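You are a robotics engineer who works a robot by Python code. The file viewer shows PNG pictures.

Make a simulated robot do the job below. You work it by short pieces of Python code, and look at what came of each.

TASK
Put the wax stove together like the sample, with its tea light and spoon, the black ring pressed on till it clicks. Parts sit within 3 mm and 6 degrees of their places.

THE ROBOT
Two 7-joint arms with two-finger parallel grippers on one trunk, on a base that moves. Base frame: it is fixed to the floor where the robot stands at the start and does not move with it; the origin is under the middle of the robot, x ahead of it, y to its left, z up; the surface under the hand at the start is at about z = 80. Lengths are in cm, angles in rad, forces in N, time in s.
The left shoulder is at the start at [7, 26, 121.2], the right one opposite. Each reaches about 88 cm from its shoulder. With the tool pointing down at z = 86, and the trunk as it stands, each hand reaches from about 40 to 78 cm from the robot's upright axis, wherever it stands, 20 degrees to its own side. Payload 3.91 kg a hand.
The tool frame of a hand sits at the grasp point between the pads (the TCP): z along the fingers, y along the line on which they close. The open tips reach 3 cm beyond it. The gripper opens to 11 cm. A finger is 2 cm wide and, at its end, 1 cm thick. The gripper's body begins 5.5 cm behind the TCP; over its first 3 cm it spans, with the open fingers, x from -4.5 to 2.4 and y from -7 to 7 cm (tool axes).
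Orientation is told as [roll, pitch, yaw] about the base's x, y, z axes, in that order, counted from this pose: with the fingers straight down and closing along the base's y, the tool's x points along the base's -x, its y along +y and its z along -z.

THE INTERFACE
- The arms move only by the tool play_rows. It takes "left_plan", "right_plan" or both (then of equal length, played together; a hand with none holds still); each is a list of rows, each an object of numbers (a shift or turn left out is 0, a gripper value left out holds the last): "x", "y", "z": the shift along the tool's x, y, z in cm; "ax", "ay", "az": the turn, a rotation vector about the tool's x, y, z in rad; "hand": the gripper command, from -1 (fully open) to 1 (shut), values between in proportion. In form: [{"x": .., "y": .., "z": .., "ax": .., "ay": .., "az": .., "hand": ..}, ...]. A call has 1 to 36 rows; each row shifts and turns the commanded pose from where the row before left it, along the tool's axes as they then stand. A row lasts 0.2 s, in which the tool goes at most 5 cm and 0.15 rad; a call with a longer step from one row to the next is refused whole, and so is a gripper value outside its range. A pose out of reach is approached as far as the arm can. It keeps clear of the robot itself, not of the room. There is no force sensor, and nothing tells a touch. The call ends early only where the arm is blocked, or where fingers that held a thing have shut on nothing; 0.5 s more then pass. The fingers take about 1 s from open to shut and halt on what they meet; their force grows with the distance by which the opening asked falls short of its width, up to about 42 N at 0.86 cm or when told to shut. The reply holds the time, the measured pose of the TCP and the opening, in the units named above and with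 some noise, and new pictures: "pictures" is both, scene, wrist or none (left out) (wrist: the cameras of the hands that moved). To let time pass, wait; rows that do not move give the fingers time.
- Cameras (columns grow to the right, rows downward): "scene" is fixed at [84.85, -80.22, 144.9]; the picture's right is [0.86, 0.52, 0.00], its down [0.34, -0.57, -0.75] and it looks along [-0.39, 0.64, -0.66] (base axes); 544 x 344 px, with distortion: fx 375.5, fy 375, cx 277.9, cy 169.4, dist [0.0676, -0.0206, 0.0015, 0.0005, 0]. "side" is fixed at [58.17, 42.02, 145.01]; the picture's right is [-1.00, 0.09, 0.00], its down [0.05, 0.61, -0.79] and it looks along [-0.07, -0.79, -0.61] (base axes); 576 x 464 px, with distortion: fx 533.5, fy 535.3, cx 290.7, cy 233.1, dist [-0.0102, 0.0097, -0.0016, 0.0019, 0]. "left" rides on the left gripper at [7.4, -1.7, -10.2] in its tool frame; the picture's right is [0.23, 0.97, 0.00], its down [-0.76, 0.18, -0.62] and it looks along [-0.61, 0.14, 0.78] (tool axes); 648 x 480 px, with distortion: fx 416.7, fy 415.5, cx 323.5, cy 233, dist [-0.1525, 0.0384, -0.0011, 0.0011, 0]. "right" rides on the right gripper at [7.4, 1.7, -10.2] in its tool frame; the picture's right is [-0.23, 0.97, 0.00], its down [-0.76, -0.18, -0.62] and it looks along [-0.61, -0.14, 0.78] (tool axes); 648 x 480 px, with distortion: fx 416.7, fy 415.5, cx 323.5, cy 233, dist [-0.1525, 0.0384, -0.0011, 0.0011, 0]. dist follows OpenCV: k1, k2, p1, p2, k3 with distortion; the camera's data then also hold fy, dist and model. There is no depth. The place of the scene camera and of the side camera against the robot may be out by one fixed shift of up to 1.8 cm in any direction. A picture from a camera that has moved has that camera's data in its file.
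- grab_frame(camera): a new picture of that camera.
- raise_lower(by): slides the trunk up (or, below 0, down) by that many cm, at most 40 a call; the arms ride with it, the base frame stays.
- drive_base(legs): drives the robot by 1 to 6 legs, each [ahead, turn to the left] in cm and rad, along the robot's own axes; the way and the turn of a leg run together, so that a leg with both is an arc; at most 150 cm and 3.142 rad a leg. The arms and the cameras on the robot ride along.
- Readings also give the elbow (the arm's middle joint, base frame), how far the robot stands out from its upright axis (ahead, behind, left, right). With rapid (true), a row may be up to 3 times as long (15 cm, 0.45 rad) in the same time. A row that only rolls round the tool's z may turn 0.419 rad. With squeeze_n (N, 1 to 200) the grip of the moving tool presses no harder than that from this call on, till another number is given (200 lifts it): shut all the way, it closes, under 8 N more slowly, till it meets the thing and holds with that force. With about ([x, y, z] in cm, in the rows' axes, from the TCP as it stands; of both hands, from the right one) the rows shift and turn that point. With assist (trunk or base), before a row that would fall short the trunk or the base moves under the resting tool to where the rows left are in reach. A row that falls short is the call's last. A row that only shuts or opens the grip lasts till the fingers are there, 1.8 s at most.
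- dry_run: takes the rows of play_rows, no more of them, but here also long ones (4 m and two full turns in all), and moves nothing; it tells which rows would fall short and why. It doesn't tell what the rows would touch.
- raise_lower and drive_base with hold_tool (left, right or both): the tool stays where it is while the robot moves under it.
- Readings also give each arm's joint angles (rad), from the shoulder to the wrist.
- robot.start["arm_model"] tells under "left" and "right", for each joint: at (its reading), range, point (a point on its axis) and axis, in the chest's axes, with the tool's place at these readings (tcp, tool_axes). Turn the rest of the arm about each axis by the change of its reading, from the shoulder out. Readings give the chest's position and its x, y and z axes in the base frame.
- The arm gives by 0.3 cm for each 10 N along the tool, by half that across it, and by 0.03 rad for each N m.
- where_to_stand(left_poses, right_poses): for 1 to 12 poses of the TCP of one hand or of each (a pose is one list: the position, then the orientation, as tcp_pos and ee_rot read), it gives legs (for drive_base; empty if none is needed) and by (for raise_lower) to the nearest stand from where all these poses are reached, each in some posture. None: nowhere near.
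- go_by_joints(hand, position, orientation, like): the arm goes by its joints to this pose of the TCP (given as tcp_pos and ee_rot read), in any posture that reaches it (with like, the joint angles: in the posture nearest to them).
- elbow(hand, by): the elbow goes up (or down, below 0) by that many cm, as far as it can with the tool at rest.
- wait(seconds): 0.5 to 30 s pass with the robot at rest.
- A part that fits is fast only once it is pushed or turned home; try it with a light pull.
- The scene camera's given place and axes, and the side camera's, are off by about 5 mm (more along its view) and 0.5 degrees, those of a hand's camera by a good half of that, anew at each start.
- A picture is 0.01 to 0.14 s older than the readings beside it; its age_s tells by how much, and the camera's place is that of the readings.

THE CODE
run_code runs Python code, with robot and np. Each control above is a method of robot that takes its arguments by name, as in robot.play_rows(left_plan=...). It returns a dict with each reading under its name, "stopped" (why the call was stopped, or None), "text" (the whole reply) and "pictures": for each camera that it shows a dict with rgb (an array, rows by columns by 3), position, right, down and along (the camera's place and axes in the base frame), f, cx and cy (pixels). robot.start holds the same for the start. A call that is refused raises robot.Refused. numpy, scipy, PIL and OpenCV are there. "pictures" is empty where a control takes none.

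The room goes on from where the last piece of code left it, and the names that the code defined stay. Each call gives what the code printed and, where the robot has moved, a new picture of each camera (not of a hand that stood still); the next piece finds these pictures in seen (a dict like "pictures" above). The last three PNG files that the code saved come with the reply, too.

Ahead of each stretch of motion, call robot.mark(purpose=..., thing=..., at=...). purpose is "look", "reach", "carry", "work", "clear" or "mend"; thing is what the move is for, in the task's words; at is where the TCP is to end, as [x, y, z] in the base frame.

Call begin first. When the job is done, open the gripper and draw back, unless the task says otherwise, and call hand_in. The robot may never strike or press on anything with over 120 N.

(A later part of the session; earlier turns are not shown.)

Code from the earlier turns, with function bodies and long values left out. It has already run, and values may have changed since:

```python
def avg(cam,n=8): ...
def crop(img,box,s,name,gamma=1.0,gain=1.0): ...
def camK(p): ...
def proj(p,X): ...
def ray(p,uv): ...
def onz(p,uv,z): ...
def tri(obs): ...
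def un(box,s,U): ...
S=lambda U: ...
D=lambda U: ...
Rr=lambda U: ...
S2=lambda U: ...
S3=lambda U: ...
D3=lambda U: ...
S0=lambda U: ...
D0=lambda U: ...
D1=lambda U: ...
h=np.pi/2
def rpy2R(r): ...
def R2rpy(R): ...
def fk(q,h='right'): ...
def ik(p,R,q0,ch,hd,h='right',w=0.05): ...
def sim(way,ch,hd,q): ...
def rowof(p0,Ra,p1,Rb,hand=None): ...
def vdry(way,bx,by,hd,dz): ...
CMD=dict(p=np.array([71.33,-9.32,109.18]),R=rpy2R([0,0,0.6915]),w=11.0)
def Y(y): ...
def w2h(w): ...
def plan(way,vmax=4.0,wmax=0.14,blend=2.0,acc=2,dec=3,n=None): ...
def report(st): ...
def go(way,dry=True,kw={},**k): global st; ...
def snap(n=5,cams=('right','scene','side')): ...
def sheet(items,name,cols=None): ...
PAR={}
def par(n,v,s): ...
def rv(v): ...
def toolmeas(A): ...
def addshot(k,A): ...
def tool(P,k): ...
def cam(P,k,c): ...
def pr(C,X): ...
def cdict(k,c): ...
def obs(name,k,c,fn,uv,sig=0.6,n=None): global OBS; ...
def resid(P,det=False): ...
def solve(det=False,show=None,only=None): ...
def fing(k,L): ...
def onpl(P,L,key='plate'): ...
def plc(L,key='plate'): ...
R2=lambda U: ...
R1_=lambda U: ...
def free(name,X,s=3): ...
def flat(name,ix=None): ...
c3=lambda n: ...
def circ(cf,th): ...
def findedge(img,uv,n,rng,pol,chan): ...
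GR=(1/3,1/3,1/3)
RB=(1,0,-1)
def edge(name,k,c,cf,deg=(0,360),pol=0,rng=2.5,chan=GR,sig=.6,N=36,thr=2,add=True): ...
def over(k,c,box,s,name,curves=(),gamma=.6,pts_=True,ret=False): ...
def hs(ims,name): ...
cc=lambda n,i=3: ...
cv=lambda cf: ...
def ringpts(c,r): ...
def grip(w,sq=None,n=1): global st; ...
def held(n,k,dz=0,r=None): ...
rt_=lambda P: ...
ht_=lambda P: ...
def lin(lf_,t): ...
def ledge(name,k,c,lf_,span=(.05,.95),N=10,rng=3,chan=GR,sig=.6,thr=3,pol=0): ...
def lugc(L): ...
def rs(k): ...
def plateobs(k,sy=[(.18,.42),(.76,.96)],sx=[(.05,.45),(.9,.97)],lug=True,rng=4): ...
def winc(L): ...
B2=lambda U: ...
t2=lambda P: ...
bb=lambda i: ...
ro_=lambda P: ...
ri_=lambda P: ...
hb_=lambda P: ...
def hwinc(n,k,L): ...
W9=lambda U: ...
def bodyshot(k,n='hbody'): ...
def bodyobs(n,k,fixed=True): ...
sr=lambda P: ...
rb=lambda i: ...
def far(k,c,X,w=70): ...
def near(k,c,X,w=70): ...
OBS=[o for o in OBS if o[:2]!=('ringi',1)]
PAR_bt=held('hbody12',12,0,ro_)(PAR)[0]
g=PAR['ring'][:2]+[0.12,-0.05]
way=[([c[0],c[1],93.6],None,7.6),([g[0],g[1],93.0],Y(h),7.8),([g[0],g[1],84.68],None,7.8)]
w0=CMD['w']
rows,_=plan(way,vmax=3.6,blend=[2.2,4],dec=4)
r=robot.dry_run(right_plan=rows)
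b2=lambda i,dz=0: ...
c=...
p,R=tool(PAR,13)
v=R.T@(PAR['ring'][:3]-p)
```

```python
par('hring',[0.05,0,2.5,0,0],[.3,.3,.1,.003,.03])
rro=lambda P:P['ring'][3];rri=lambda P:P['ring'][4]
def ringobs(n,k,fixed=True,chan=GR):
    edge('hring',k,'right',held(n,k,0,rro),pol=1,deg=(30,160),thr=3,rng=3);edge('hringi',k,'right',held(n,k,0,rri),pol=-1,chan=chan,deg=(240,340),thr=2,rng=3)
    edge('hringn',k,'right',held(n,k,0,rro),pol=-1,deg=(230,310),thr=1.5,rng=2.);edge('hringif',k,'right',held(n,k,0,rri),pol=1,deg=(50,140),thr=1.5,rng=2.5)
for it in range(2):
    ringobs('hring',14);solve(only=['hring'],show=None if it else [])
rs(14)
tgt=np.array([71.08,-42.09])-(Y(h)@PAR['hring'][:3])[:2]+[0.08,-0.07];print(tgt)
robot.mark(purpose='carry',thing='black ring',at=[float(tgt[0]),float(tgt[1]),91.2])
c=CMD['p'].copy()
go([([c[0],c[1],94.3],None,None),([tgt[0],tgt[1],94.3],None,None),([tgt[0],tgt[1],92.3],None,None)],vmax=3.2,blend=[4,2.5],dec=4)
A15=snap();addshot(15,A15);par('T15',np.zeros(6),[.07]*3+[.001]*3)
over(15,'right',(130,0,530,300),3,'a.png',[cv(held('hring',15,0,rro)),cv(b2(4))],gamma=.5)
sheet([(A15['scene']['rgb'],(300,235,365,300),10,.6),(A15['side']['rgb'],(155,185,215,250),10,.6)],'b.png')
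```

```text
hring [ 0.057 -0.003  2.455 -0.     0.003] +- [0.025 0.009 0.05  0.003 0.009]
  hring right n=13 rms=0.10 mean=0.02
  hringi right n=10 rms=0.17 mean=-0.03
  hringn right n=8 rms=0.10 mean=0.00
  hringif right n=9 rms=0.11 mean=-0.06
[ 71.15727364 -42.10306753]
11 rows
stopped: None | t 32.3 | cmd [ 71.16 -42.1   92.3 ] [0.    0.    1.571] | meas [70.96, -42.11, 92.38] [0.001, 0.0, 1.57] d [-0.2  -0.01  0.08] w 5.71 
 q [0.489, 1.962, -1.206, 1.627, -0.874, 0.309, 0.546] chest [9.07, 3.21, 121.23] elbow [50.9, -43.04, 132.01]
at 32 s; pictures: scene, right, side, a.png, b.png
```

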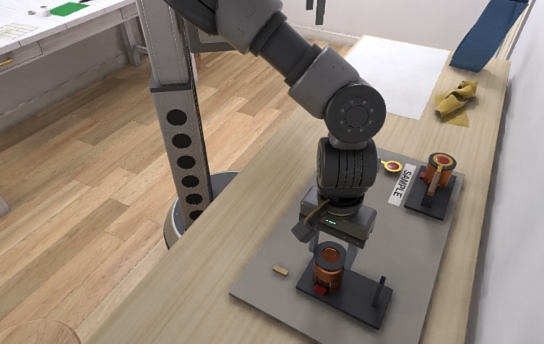

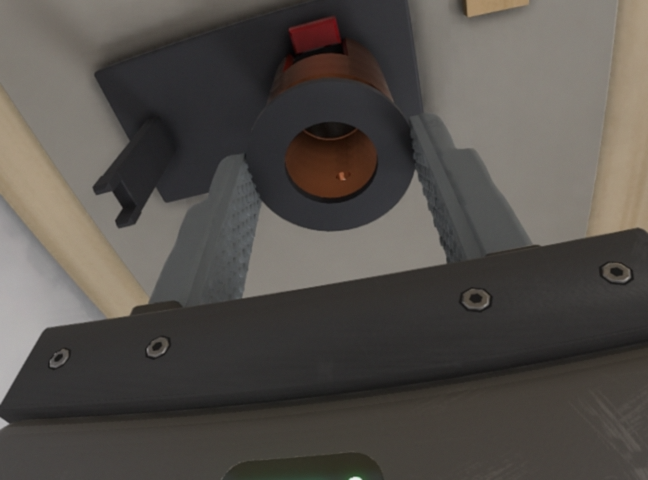

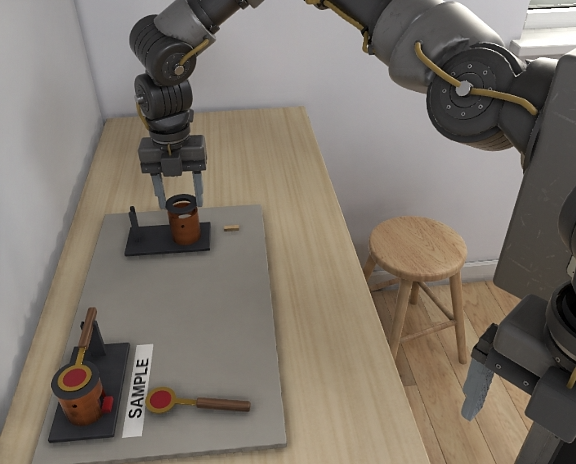

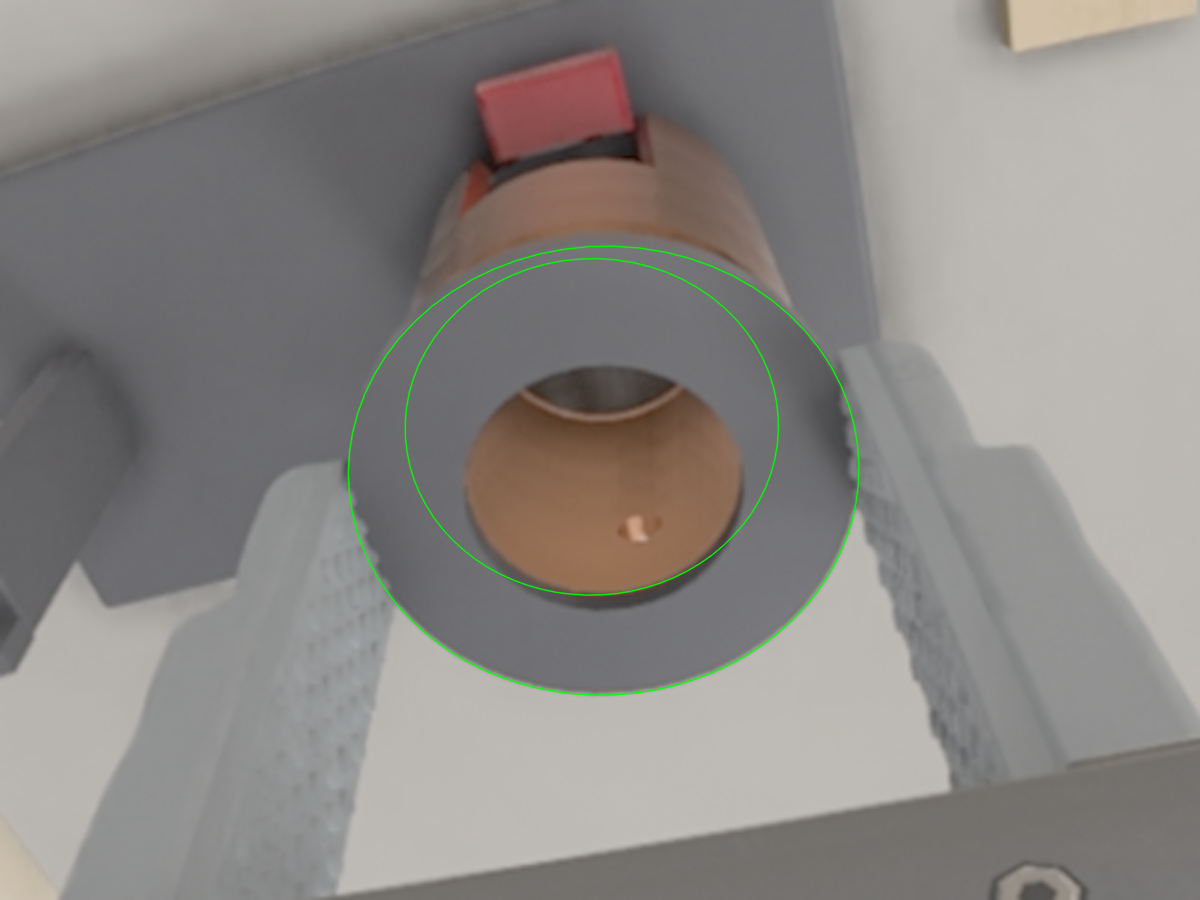

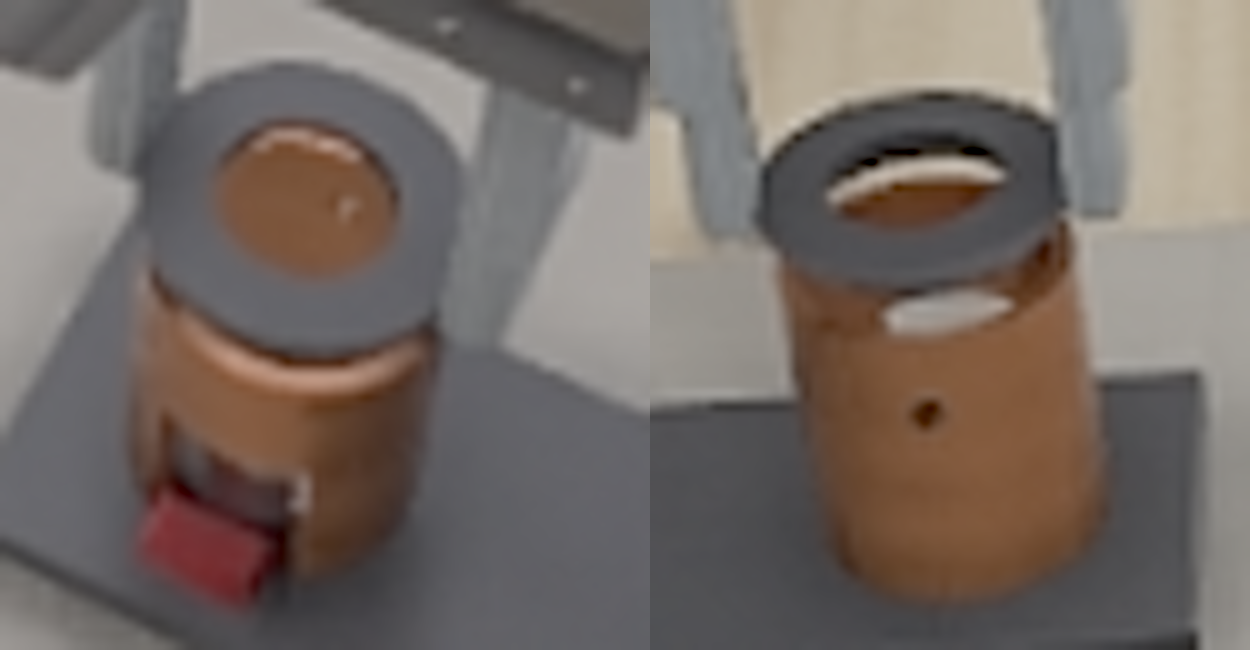

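```python
def sil(n,k,c,s):
    def f(P):
        b=P[n];d=cam(P,k,c)[3][:2]-b[:2];r=P['body'][3];a=np.arctan2(d[1],d[0])+s*np.arccos(r/np.linalg.norm(d))
        t=b[:3]+[r*np.cos(a),r*np.sin(a),0];return t+[0,0,hb_(P)],t
    return f
def bodyside(n,k):
    for s in(-1,1):
        ledge('sil%d'%s,k,'right',sil(n,k,'right',s),span=(.1,.6),N=12,chan=RB,thr=1.5,rng=3)
    edge('b2w',k,'right',lambda P:(P[n][:3]+[0,0,hb_(P)+P['win'][2]],P['body'][3]),pol=-1,chan=(1,0,0),deg=(252,290),thr=2,rng=2.5,N=60)
    edge('b2b',k,'side',lambda P:(P[n][:3]+[0,0,hb_(P)],P['body'][3]),pol=-1,chan=RB,deg=(30,170),thr=2,rng=2.5)
def ringobs2(n,k):
    edge('hring',k,'right',held(n,k,0,rro),pol=1,deg=(30,160),thr=3,rng=5);edge('hringi',k,'right',held(n,k,0,rri),pol=-1,chan=RB,deg=[(190,225),(300,345)],thr=2,rng=4)
    edge('hringb',k,'right',held(n,k,lambda P:-P['flange'][0],rri),pol=-1,chan=RB,deg=(40,150),thr=2,rng=4)
    edge('hringnb',k,'right',held(n,k,lambda P:-P['flange'][0],rro),pol=1,chan=RB,deg=(225,305),thr=2,rng=4)
    edge('hring',k,'side',held(n,k,0,rro),pol=1,deg=(225,330),thr=8,rng=2);edge('hring',k,'scene',held(n,k,0,rro),pol=1,deg=(40,140),thr=8,rng=2)
    edge('hringi',k,'scene',held(n,k,0,rri),pol=-1,chan=RB,deg=(220,350),thr=4,rng=2)
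for it in range(2):
    plateobs(15,sy=[(.8,.97)],sx=[(.05,.45),(.88,.97)]);ringobs2('hring',15);bodyside('body2',15)
    edge('tea2',15,'right',t2,pol=-1,chan=(1,0,0),thr=1,rng=1.5,deg=(50,120))
    solve(show=['mount','zm','body','body2','seat','hring','T15'] if it else [])
rs(15)
rtop=held('hring',15,0,rro)(PAR)[0];print('ring top',rtop.round(3),'body top',PAR['body2'].round(3),'tool',tool(PAR,15)[0].round(3))
over(15,'right',(220,0,440,245),5,'a.png',[cv(b2(3))],gamma=.5)
```

```text
no edge sil-1 15 right
mount [-0.248 -0.298 -0.099  0.001  0.002 -0.005] +- [0.036 0.021 0.048 0.001 0.001 0.001]
zm [81.224] +- [0.052]
body [ 69.478 -33.178  87.182   2.783   2.391] +- [0.023 0.035 0.049 0.006 0.005]
body2 [ 71.056 -42.072  88.183] +- [0.024 0.036 0.053]
seat [ 71.024 -42.116  82.584   1.956   2.354] +- [0.023 0.036 0.055 0.008 0.016]
hring [0.049 0.001 2.48  0.    0.002] +- [0.032 0.011 0.049 0.003 0.005]
T15 [ 0.112  0.064 -0.036 -0.    -0.    -0.   ] +- [0.023 0.023 0.029 0.001 0.001 0.001]
  pl+y right n=2 rms=0.16 mean=-0.16
  pl+x right n=8 rms=0.06 mean=0.02
  lug+y right n=7 rms=0.28 mean=0.21
  lug+x right n=4 rms=0.38 mean=0.34
  lug-x right n=3 rms=0.32 mean=-0.31
  lug-y right n=7 rms=0.34 mean=-0.18
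  hring right n=13 rms=0.24 mean=0.22
  hringi right n=9 rms=0.22 mean=0.06
  hringb right n=11 rms=0.20 mean=-0.16
  hringnb right n=8 rms=0.28 mean=-0.24
  hring side n=11 rms=0.16 mean=0.12
  hring scene n=10 rms=0.24 mean=0.06
  hringi scene n=13 rms=0.10 mean=0.06
  sil-1 right n=6 rms=0.17 mean=0.13
  sil1 right n=6 rms=0.61 mean=-0.43
  b2w right n=7 rms=0.19 mean=-0.18
  b2b side n=14 rms=0.31 mean=-0.16
  tea2 right n=7 rms=0.09 mean=-0.03
ring top [ 71.058 -42.132  89.886] body top [ 71.056 -42.072  88.183] tool [ 71.063 -42.08   92.366]
at 32 s; pictures: a.png
```

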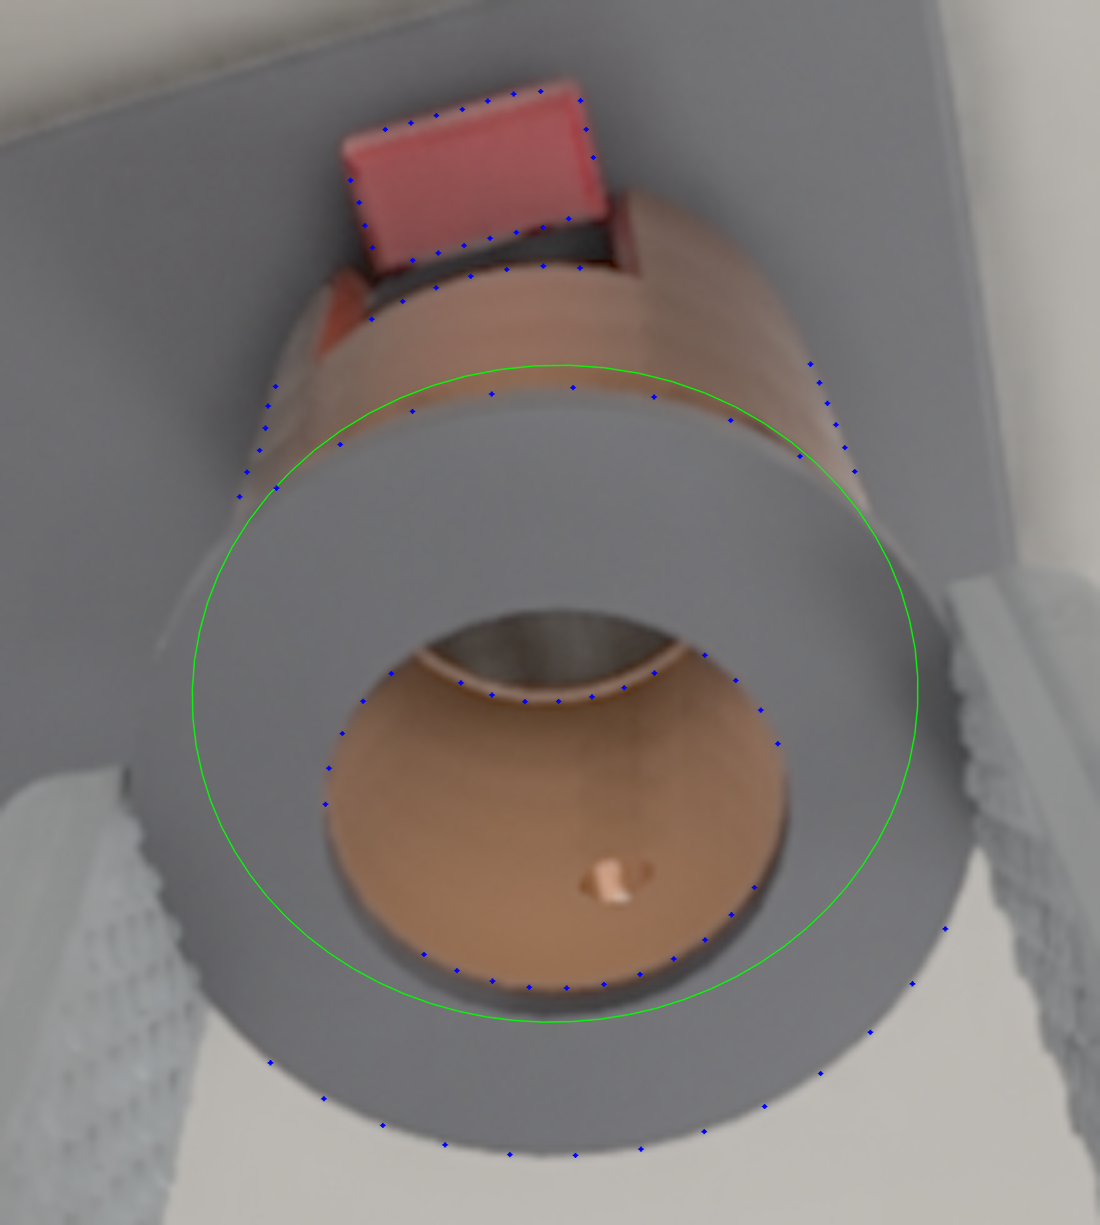

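```python
c=CMD['p']+[-0.005,0.04,0]
go([(c+[0,0,-0.4],None,None),(c+[0,0,-1.35],None,None)],vmax=0.35,blend=0.05,acc=1,dec=1)
def ringshot(k):
    A=snap();addshot(k,A);par('T%d'%k,np.zeros(6),[.08]*3+[.001]*3);n='hring%d'%k;bn='body_%d'%k
    par(n,PAR['hring'],[.3,.3,.5,.02,.1]);par(bn,PAR['body2'],.5)
    for it in range(3):
        plateobs(k,sy=[(.8,.97)],sx=[(.05,.45),(.9,.97)]);ringobs2(n,k);bodyside(bn,k)
        edge('tea2',k,'right',t2,pol=-1,chan=(1,0,0),thr=1,rng=1.5,deg=(50,120))
        solve(only=['T%d'%k,n,bn],show=None if it==2 else [])
    rs(k)
    print('ring top',held(n,k,0,rro)(PAR)[0].round(3),'body top',PAR[bn].round(3),'tool',tool(PAR,k)[0].round(3),'sample ring',PAR['sring'][2].round(3))
    over(k,'right',(220,0,440,245),4,'a.png',[],gamma=.5)
    sheet([(A['scene']['rgb'],(300,235,365,300),10,.6),(A['side']['rgb'],(155,185,215,250),10,.6)],'b.png')
    return A
A16=ringshot(16)
```

```text
5 rows
stopped: None | t 34.1 | cmd [ 71.15 -42.06  90.95] [0.    0.    1.571] | meas [71.01, -42.04, 91.28] [-0.002, 0.003, 1.57] d [-0.14  0.02  0.33] w 5.69 
 q [0.489, 1.943, -1.223, 1.62, -0.855, 0.291, 0.552] chest [9.16, 3.38, 121.25] elbow [51.12, -43.03, 131.45]
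T16 [-0.036 -0.014 -0.049 -0.     0.     0.   ] +- [0.013 0.012 0.023 0.001 0.001 0.001]
hring16 [ 0.025  0.002  2.429 -0.002  0.117] +- [0.013 0.007 0.028 0.005 0.005]
body_16 [ 71.047 -42.06   88.114] +- [0.013 0.012 0.035]
  pl+y right n=3 rms=1.58 mean=0.74
  pl+x right n=8 rms=0.12 mean=0.06
  lug+y right n=7 rms=0.25 mean=0.23
  lug+x right n=4 rms=0.31 mean=0.21
  lug-x right n=3 rms=0.40 mean=-0.39
  lug-y right n=7 rms=0.32 mean=-0.22
  hring right n=13 rms=0.14 mean=-0.08
  hringi right n=9 rms=0.38 mean=0.33
  hringb right n=11 rms=0.59 mean=0.14
  hringnb right n=8 rms=0.40 mean=-0.20
  hring side n=11 rms=0.14 mean=0.07
  hring scene n=10 rms=0.17 mean=0.04
  hringi scene n=13 rms=0.15 mean=0.14
  sil-1 right n=6 rms=0.24 mean=0.17
  sil1 right n=6 rms=0.42 mean=-0.21
  b2w right n=7 rms=0.17 mean=-0.09
  b2b side n=14 rms=0.18 mean=0.10
  tea2 right n=7 rms=0.15 mean=-0.15
ring top [ 71.053 -42.019  88.938] body top [ 71.047 -42.06   88.114] tool [ 71.051 -41.985  91.366] sample ring 88.601
at 34 s; pictures: scene, right, side, a.png, b.png
```

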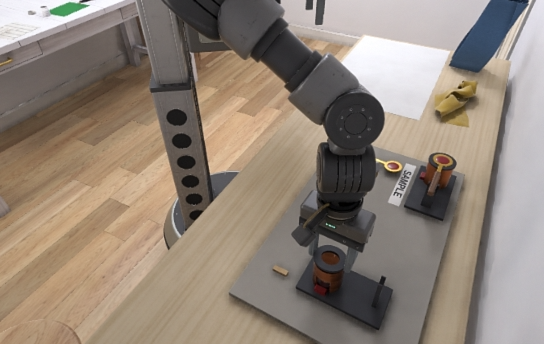

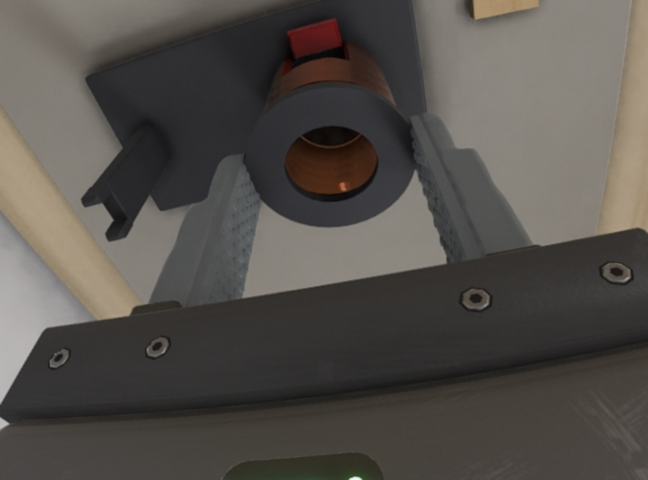

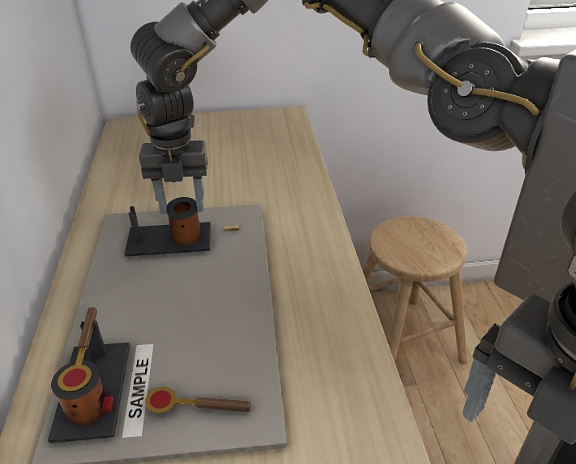

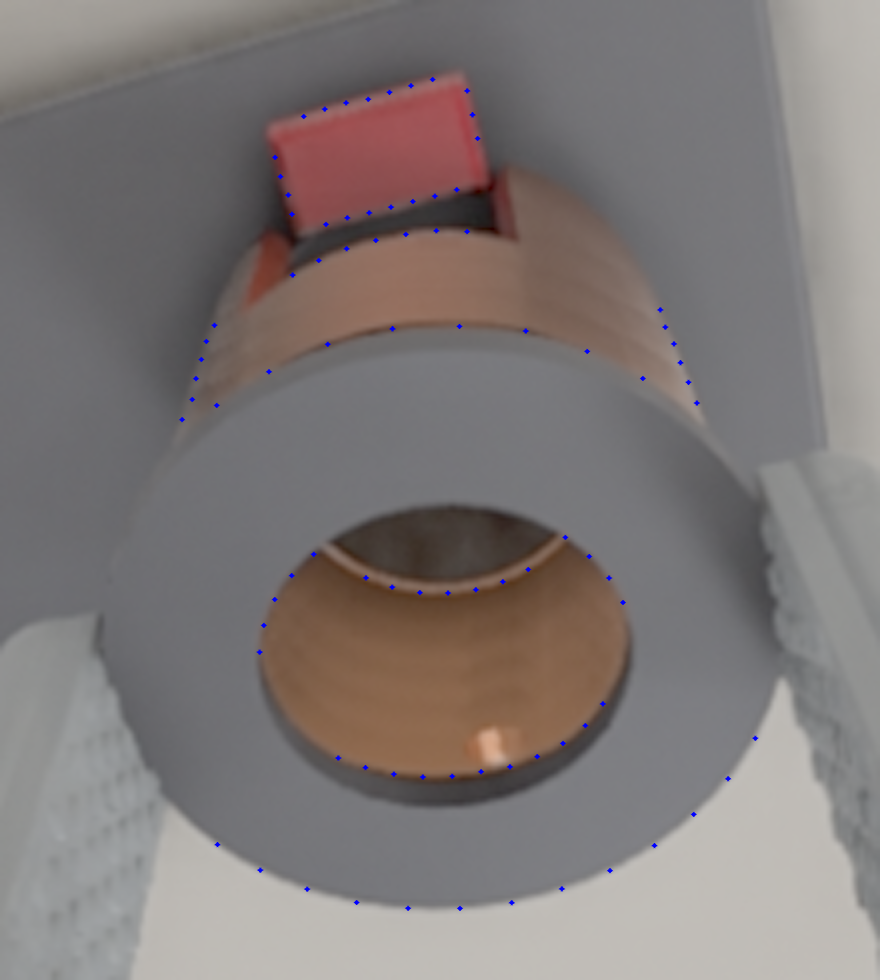

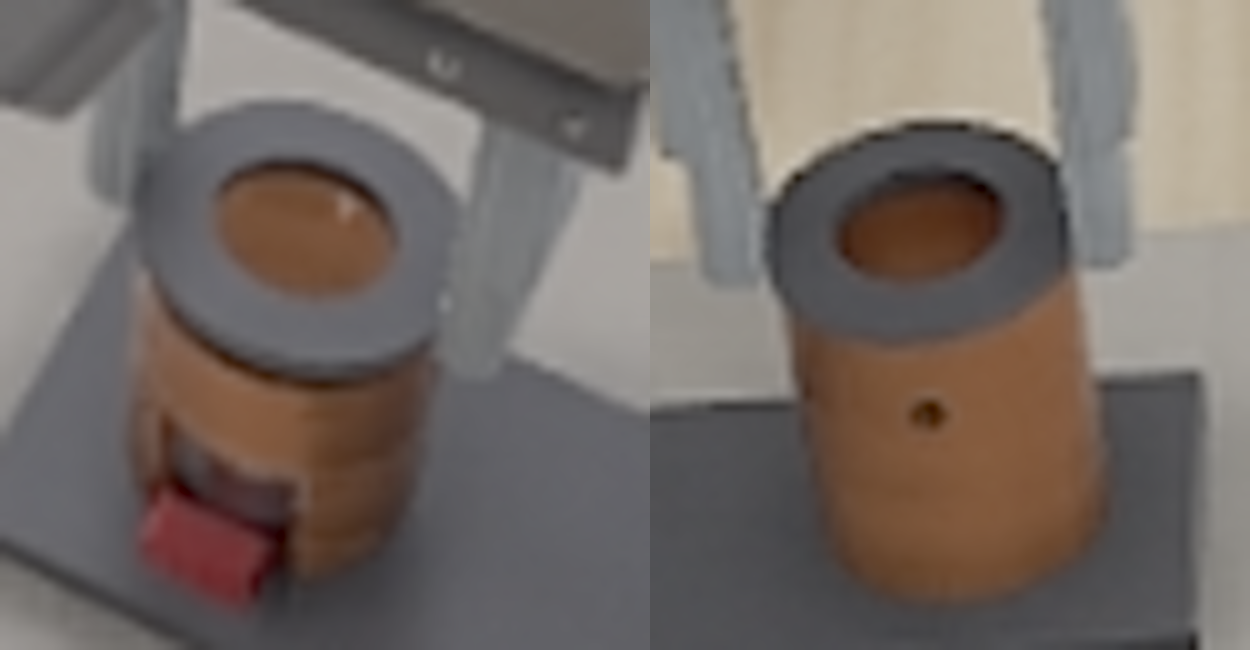

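```python
robot.mark(purpose='work',thing='black ring',at=[71.1,-41.95,91.05])
c=CMD['p'].copy()
go([(c+[0,0.12,0.25],None,None),(c+[0,0.13,-0.1],None,None)],vmax=0.16,blend=0.02,acc=1,dec=1)
PAR['hring']=PAR['hring'].copy()
def ringshot(k,tilt0=(0.0,0.06,0.12)):
    A=snap();addshot(k,A);n='hring%d'%k;bn='body_%d'%k;best=None
    global OBS
    for t0 in tilt0:
        OBS=[o for o in OBS if o[1]!=k];keep=OBS;OBS=[]
        par('T%d'%k,np.zeros(6),[.08]*3+[.001]*3);par(n,np.r_[PAR['hring'][:4],t0],[.3,.3,.5,.02,.1]);par(bn,PAR['body2'],.5)
        for it in range(3):
            plateobs(k,sy=[(.84,.97)],sx=[(.05,.45),(.9,.97)]);ringobs2(n,k);bodyside(bn,k)
            edge('tea2',k,'right',t2,pol=-1,chan=(1,0,0),thr=1,rng=1.5,deg=(50,120))
            solve(only=['T%d'%k,n,bn],show=[])
        e=resid(PAR);sc_=np.mean(np.minimum(e**2,9))+.05*(160-len(e))
        if best is None or sc_<best[0]: best=(sc_,OBS,{q:PAR[q].copy() for q in('T%d'%k,n,bn)})
        OBS=keep
    OBS=keep+best[1];PAR.update(best[2]);print({q:v.round(3) for q,v in best[2].items()});rs(k)
    print('ring top',held(n,k,0,rro)(PAR)[0].round(3),'body top',PAR[bn].round(3),'tool',tool(PAR,k)[0].round(3),'sample ring',PAR['sring'][2].round(3))
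    over(k,'right',(220,0,440,245),4,'a.png',[],gamma=.5)
    sheet([(A['scene']['rgb'],(300,235,365,300),10,.6),(A['side']['rgb'],(155,185,215,250),10,.6)],'b.png')
    return A
A17=ringshot(17)
```

```text
5 rows
stopped: None | t 35.1 | cmd [ 71.15 -41.93  90.85] [0.    0.    1.571] | meas [71.0, -42.01, 91.26] [0.0, 0.003, 1.57] d [-0.15 -0.08  0.41] w 5.69 
 q [0.487, 1.941, -1.222, 1.618, -0.857, 0.291, 0.552] chest [9.15, 3.39, 121.26] elbow [51.11, -42.79, 131.47]
{'T17': array([ 0.001,  0.066, -0.07 , -0.   ,  0.   , -0.   ]), 'hring17': array([ 0.022,  0.001,  2.442, -0.002,  0.114]), 'body_17': array([ 71.045, -42.059,  88.11 ])}
  pl+y right n=3 rms=0.02 mean=-0.02
  pl+x right n=8 rms=0.06 mean=0.02
  lug+y right n=7 rms=0.24 mean=0.22
  lug+x right n=4 rms=0.32 mean=0.21
  lug-x right n=3 rms=0.35 mean=-0.35
  lug-y right n=7 rms=0.28 mean=-0.14
  hring right n=13 rms=0.18 mean=-0.11
  hringi right n=9 rms=0.40 mean=0.35
  hringb right n=11 rms=0.58 mean=0.17
  hringnb right n=8 rms=0.38 mean=-0.22
  hring side n=11 rms=0.19 mean=0.10
  hring scene n=10 rms=0.17 mean=0.03
  hringi scene n=13 rms=0.22 mean=0.21
  sil-1 right n=6 rms=0.18 mean=0.10
  sil1 right n=6 rms=0.37 mean=-0.18
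  b2w right n=7 rms=0.13 mean=-0.08
  b2b side n=14 rms=0.18 mean=0.08
  tea2 right n=7 rms=0.17 mean=-0.17
ring top [ 71.047 -42.002  88.922] body top [ 71.045 -42.059  88.11 ] tool [ 71.048 -41.967  91.364] sample ring 88.601
at 35 s; pictures: scene, side, a.png, b.png
```

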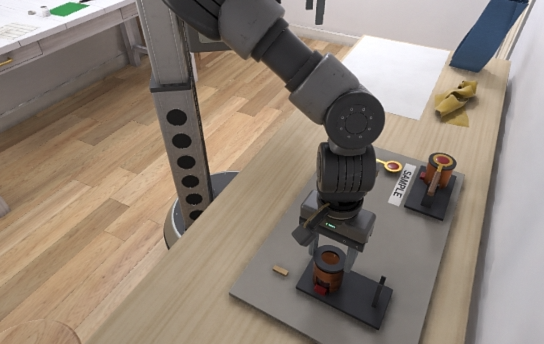

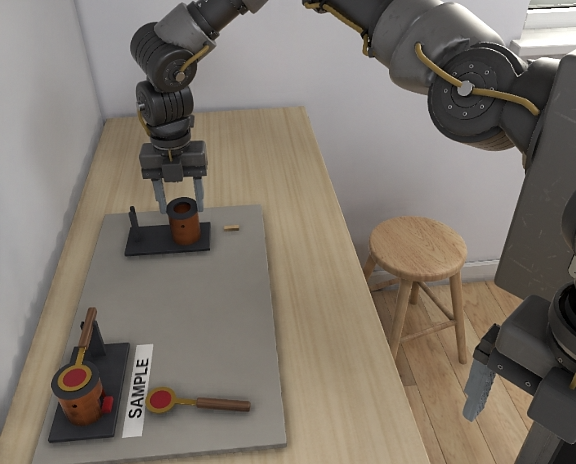

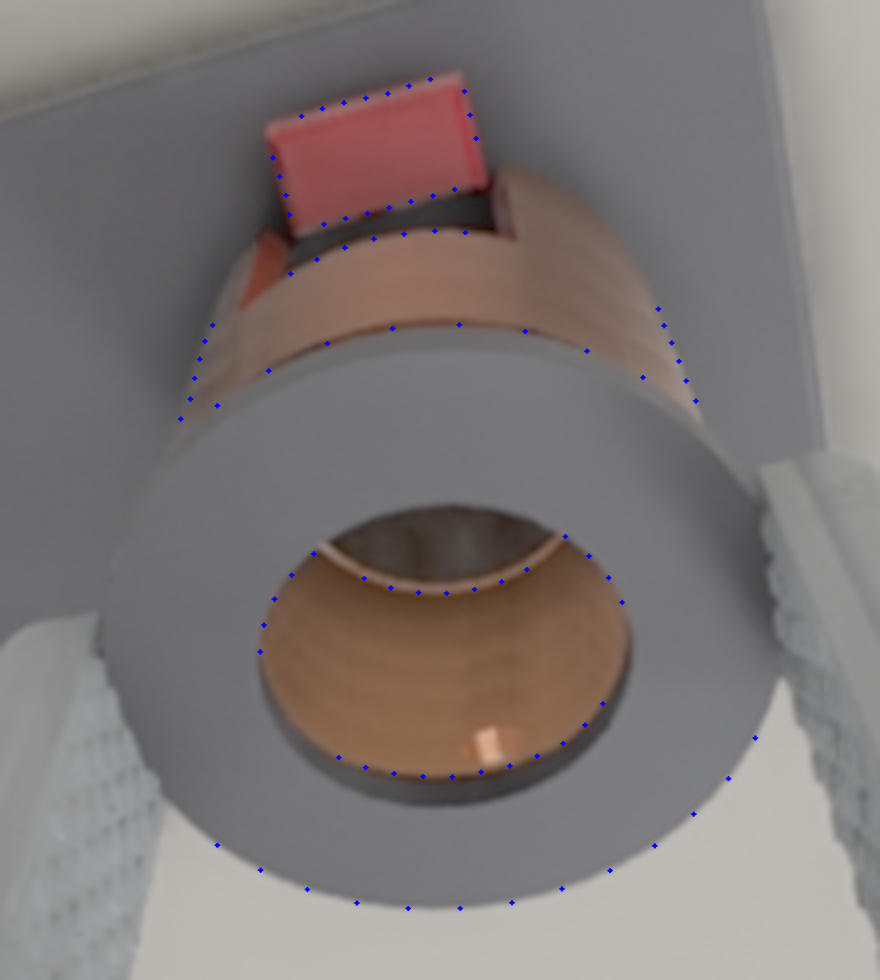

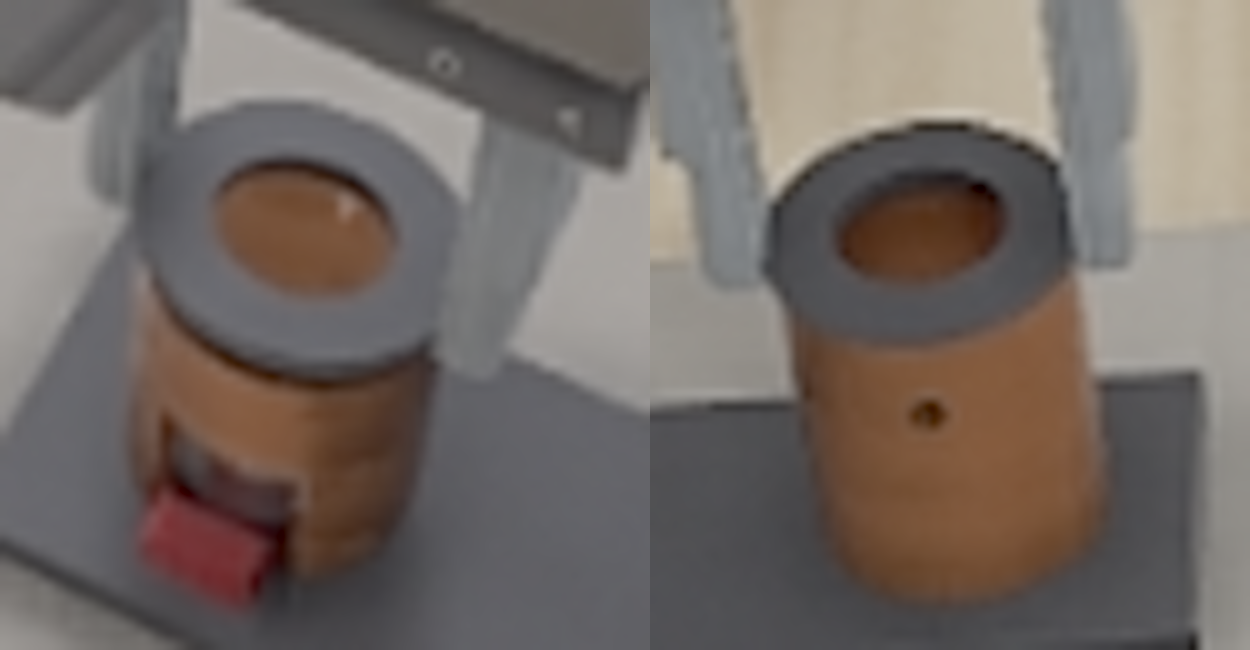

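```python
robot.mark(purpose='mend',thing='black ring',at=[71.1,-41.93,91.45])
c=CMD['p'].copy()
go([([c[0]-0.02,c[1],91.47],None,None)],vmax=0.35,acc=1,dec=1)
A18=ringshot(18,(0.06,0.12))
```

```text
3 rows
stopped: None | t 36.0 | cmd [ 71.13 -41.93  91.47] [0.    0.    1.571] | meas [70.97, -42.04, 91.35] [0.0, 0.0, 1.569] d [-0.16 -0.11 -0.12] w 5.69 
 q [0.489, 1.946, -1.22, 1.623, -0.857, 0.295, 0.553] chest [9.23, 3.29, 121.19] elbow [50.98, -42.75, 131.62]
{'T18': array([ 0.073,  0.038, -0.03 , -0.   , -0.   , -0.   ]), 'hring18': array([ 0.018, -0.   ,  2.435, -0.003,  0.122]), 'body_18': array([ 71.056, -42.06 ,  88.11 ])}
  pl+y right n=3 rms=0.12 mean=-0.09
  pl+x right n=8 rms=0.06 mean=-0.00
  lug+y right n=7 rms=0.31 mean=0.29
  lug+x right n=4 rms=0.47 mean=0.19
  lug-x right n=3 rms=0.36 mean=-0.34
  lug-y right n=7 rms=0.30 mean=-0.18
  hring right n=13 rms=0.16 mean=-0.12
  hringi right n=9 rms=0.43 mean=0.35
  hringb right n=11 rms=0.61 mean=0.19
  hringnb right n=8 rms=0.24 mean=-0.19
  hring side n=11 rms=0.10 mean=0.08
  hring scene n=10 rms=0.09 mean=0.02
  hringi scene n=13 rms=0.11 mean=0.09
  sil-1 right n=6 rms=0.18 mean=0.17
  sil1 right n=6 rms=0.56 mean=-0.25
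  b2w right n=7 rms=0.16 mean=-0.11
  b2b side n=14 rms=0.20 mean=0.12
  tea2 right n=7 rms=0.14 mean=-0.12
ring top [ 71.078 -41.967  88.996] body top [ 71.056 -42.06   88.11 ] tool [ 71.079 -41.948  91.431] sample ring 88.601
at 36 s; pictures: scene, side, a.png, b.png
```

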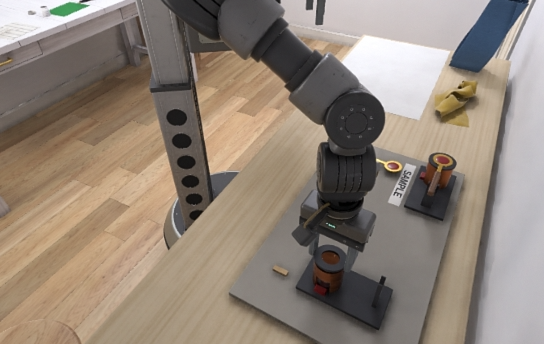

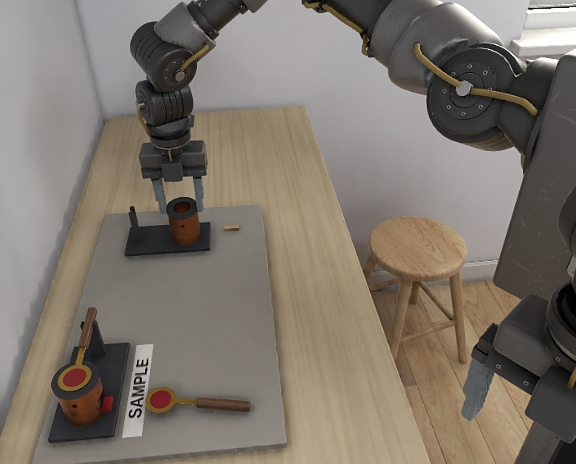

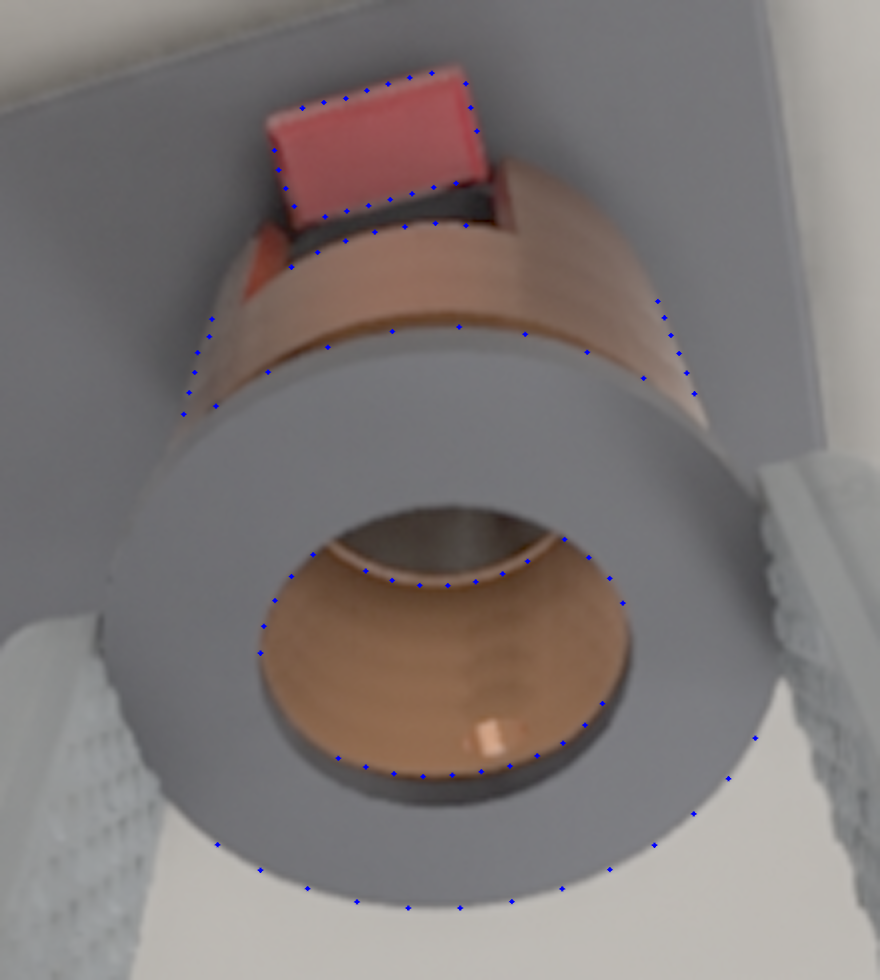

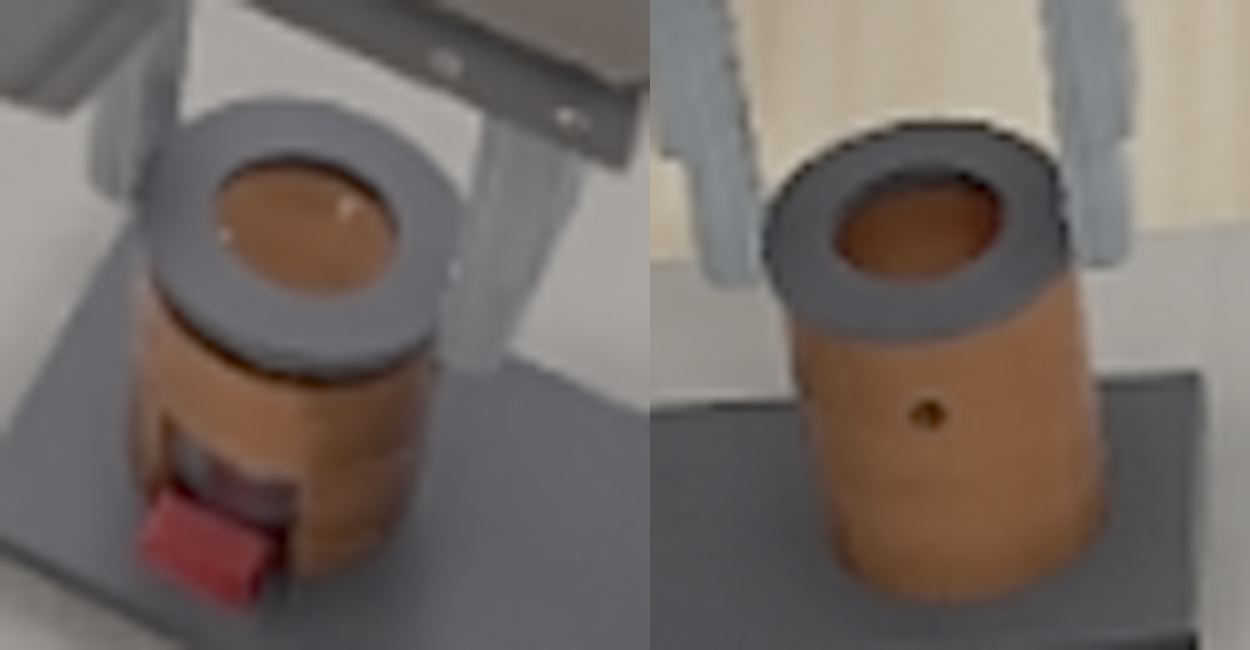

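```python
robot.mark(purpose='work',thing='black ring',at=[71.1,-41.9,91.05])
c=CMD['p'].copy()
go([(c+[-0.02,0.09,0.03],None,None),(c+[-0.02,0.09,-0.55],None,None)],vmax=0.15,blend=0.01,acc=1,dec=1)
A19=ringshot(19)
```

```text
6 rows
stopped: None | t 37.4 | cmd [ 71.11 -41.84  90.92] [0.    0.    1.571] | meas [71.06, -41.94, 91.23] [-0.001, -0.005, 1.569] d [-0.05 -0.1   0.31] w 5.69 
 q [0.49, 1.941, -1.227, 1.623, -0.848, 0.293, 0.555] chest [9.15, 3.37, 121.15] elbow [51.3, -42.84, 131.14]
{'T19': array([-0.022,  0.005,  0.006, -0.001,  0.   , -0.   ]), 'hring19': array([ 0.025,  0.002,  2.42 , -0.002,  0.105]), 'body_19': array([ 71.029, -42.015,  88.096])}
  pl+y right n=3 rms=0.10 mean=-0.10
  pl+x right n=8 rms=0.09 mean=0.07
  lug+y right n=7 rms=0.27 mean=0.25
  lug+x right n=4 rms=0.19 mean=0.01
  lug-x right n=3 rms=0.16 mean=-0.16
  lug-y right n=7 rms=0.21 mean=-0.15
  hring right n=13 rms=0.13 mean=-0.04
  hringi right n=9 rms=0.43 mean=0.40
  hringb right n=11 rms=0.50 mean=0.08
  hringnb right n=8 rms=0.62 mean=-0.30
  hring side n=11 rms=0.16 mean=0.06
  hring scene n=9 rms=0.09 mean=0.00
  hringi scene n=13 rms=0.26 mean=0.23
  sil-1 right n=6 rms=0.39 mean=0.37
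  sil1 right n=6 rms=0.71 mean=-0.37
  b2w right n=7 rms=0.71 mean=-0.19
  b2b side n=14 rms=0.27 mean=0.20
  tea2 right n=7 rms=0.17 mean=-0.16
ring top [ 71.022 -41.88   88.823] body top [ 71.029 -42.015  88.096] tool [ 71.022 -41.862  91.243] sample ring 88.601
at 37 s; pictures: scene, side, a.png, b.png
```

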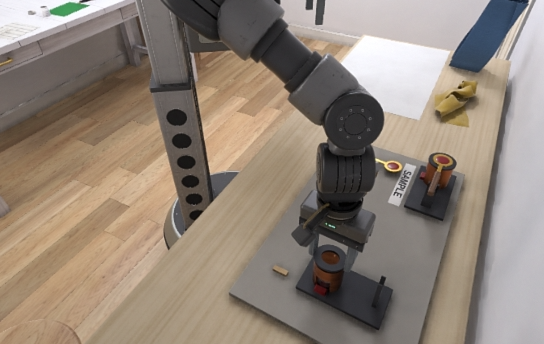

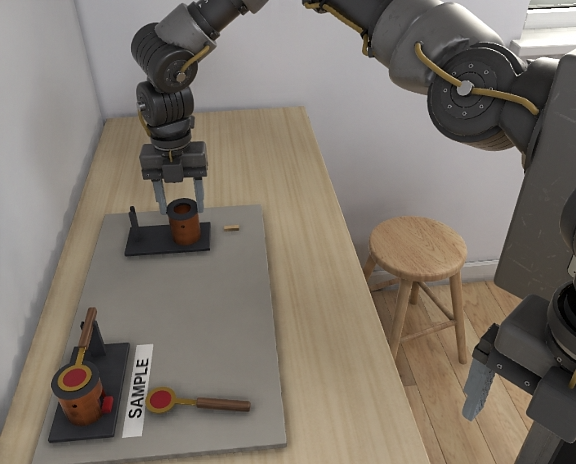

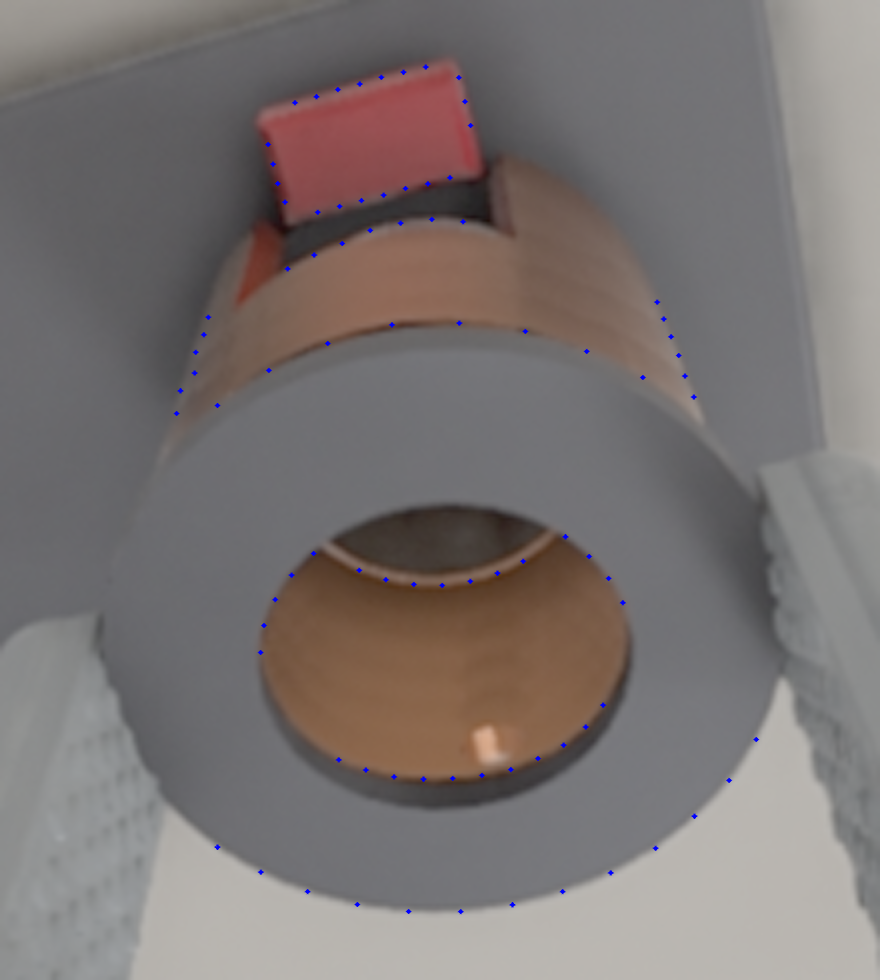

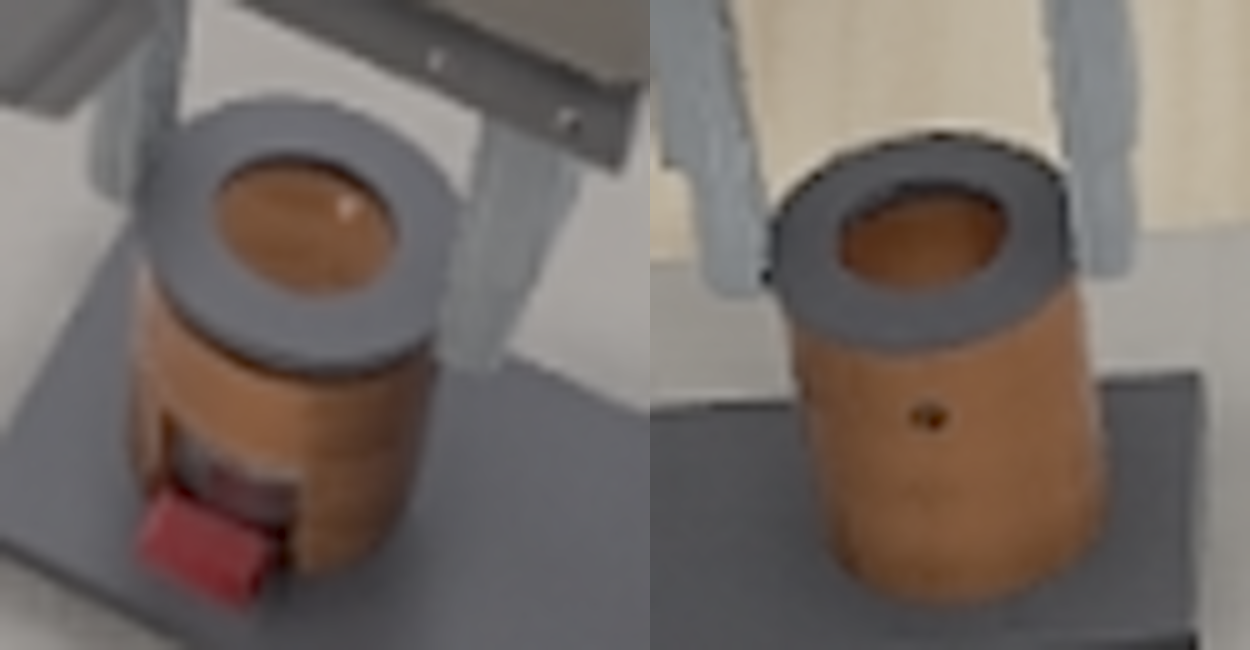

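```python
robot.mark(purpose='work',thing='black ring',at=[71.05,-42.03,91.0])
c=CMD['p'].copy()
go([([c[0]+0.01,-41.9,90.65],None,None),([c[0]+0.02,-42.02,90.3],None,None)],vmax=0.2,blend=0.05,acc=1,dec=1)
A20=ringshot(20)
```

```text
4 rows
stopped: None | t 38.4 | cmd [ 71.13 -42.02  90.3 ] [0.    0.    1.571] | meas [71.06, -41.98, 90.86] [-0.003, 0.0, 1.57] d [-0.07  0.04  0.56] w 5.69 
 q [0.489, 1.934, -1.234, 1.613, -0.843, 0.29, 0.552] chest [9.11, 3.37, 121.13] elbow [51.3, -42.75, 131.07]
{'T20': array([-0.029, -0.   ,  0.043, -0.   ,  0.   ,  0.   ]), 'hring20': array([ 0.044, -0.   ,  2.348, -0.001, -0.001]), 'body_20': array([ 71.01 , -42.035,  88.061])}
  pl+y right n=3 rms=1.34 mean=0.59
  pl+x right n=8 rms=0.12 mean=0.12
  lug+y right n=7 rms=0.22 mean=0.21
  lug+x right n=4 rms=0.34 mean=0.13
  lug-x right n=3 rms=0.36 mean=-0.36
  lug-y right n=7 rms=0.28 mean=-0.22
  hring right n=13 rms=0.14 mean=0.12
  hringi right n=9 rms=0.45 mean=0.35
  hringb right n=11 rms=0.20 mean=-0.18
  hringnb right n=8 rms=0.33 mean=-0.31
  hring side n=11 rms=0.13 mean=0.09
  hring scene n=10 rms=0.13 mean=0.08
  hringi scene n=13 rms=0.37 mean=0.29
  sil-1 right n=6 rms=0.75 mean=0.52
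  sil1 right n=6 rms=1.02 mean=-0.59
  b2w right n=7 rms=0.59 mean=-0.24
  b2b side n=14 rms=0.29 mean=0.23
  tea2 right n=7 rms=0.18 mean=-0.13
ring top [ 71.036 -42.012  88.572] body top [ 71.01  -42.035  88.061] tool [ 71.03  -41.966  90.92 ] sample ring 88.601
at 38 s; pictures: scene, right, side, a.png, b.png
```

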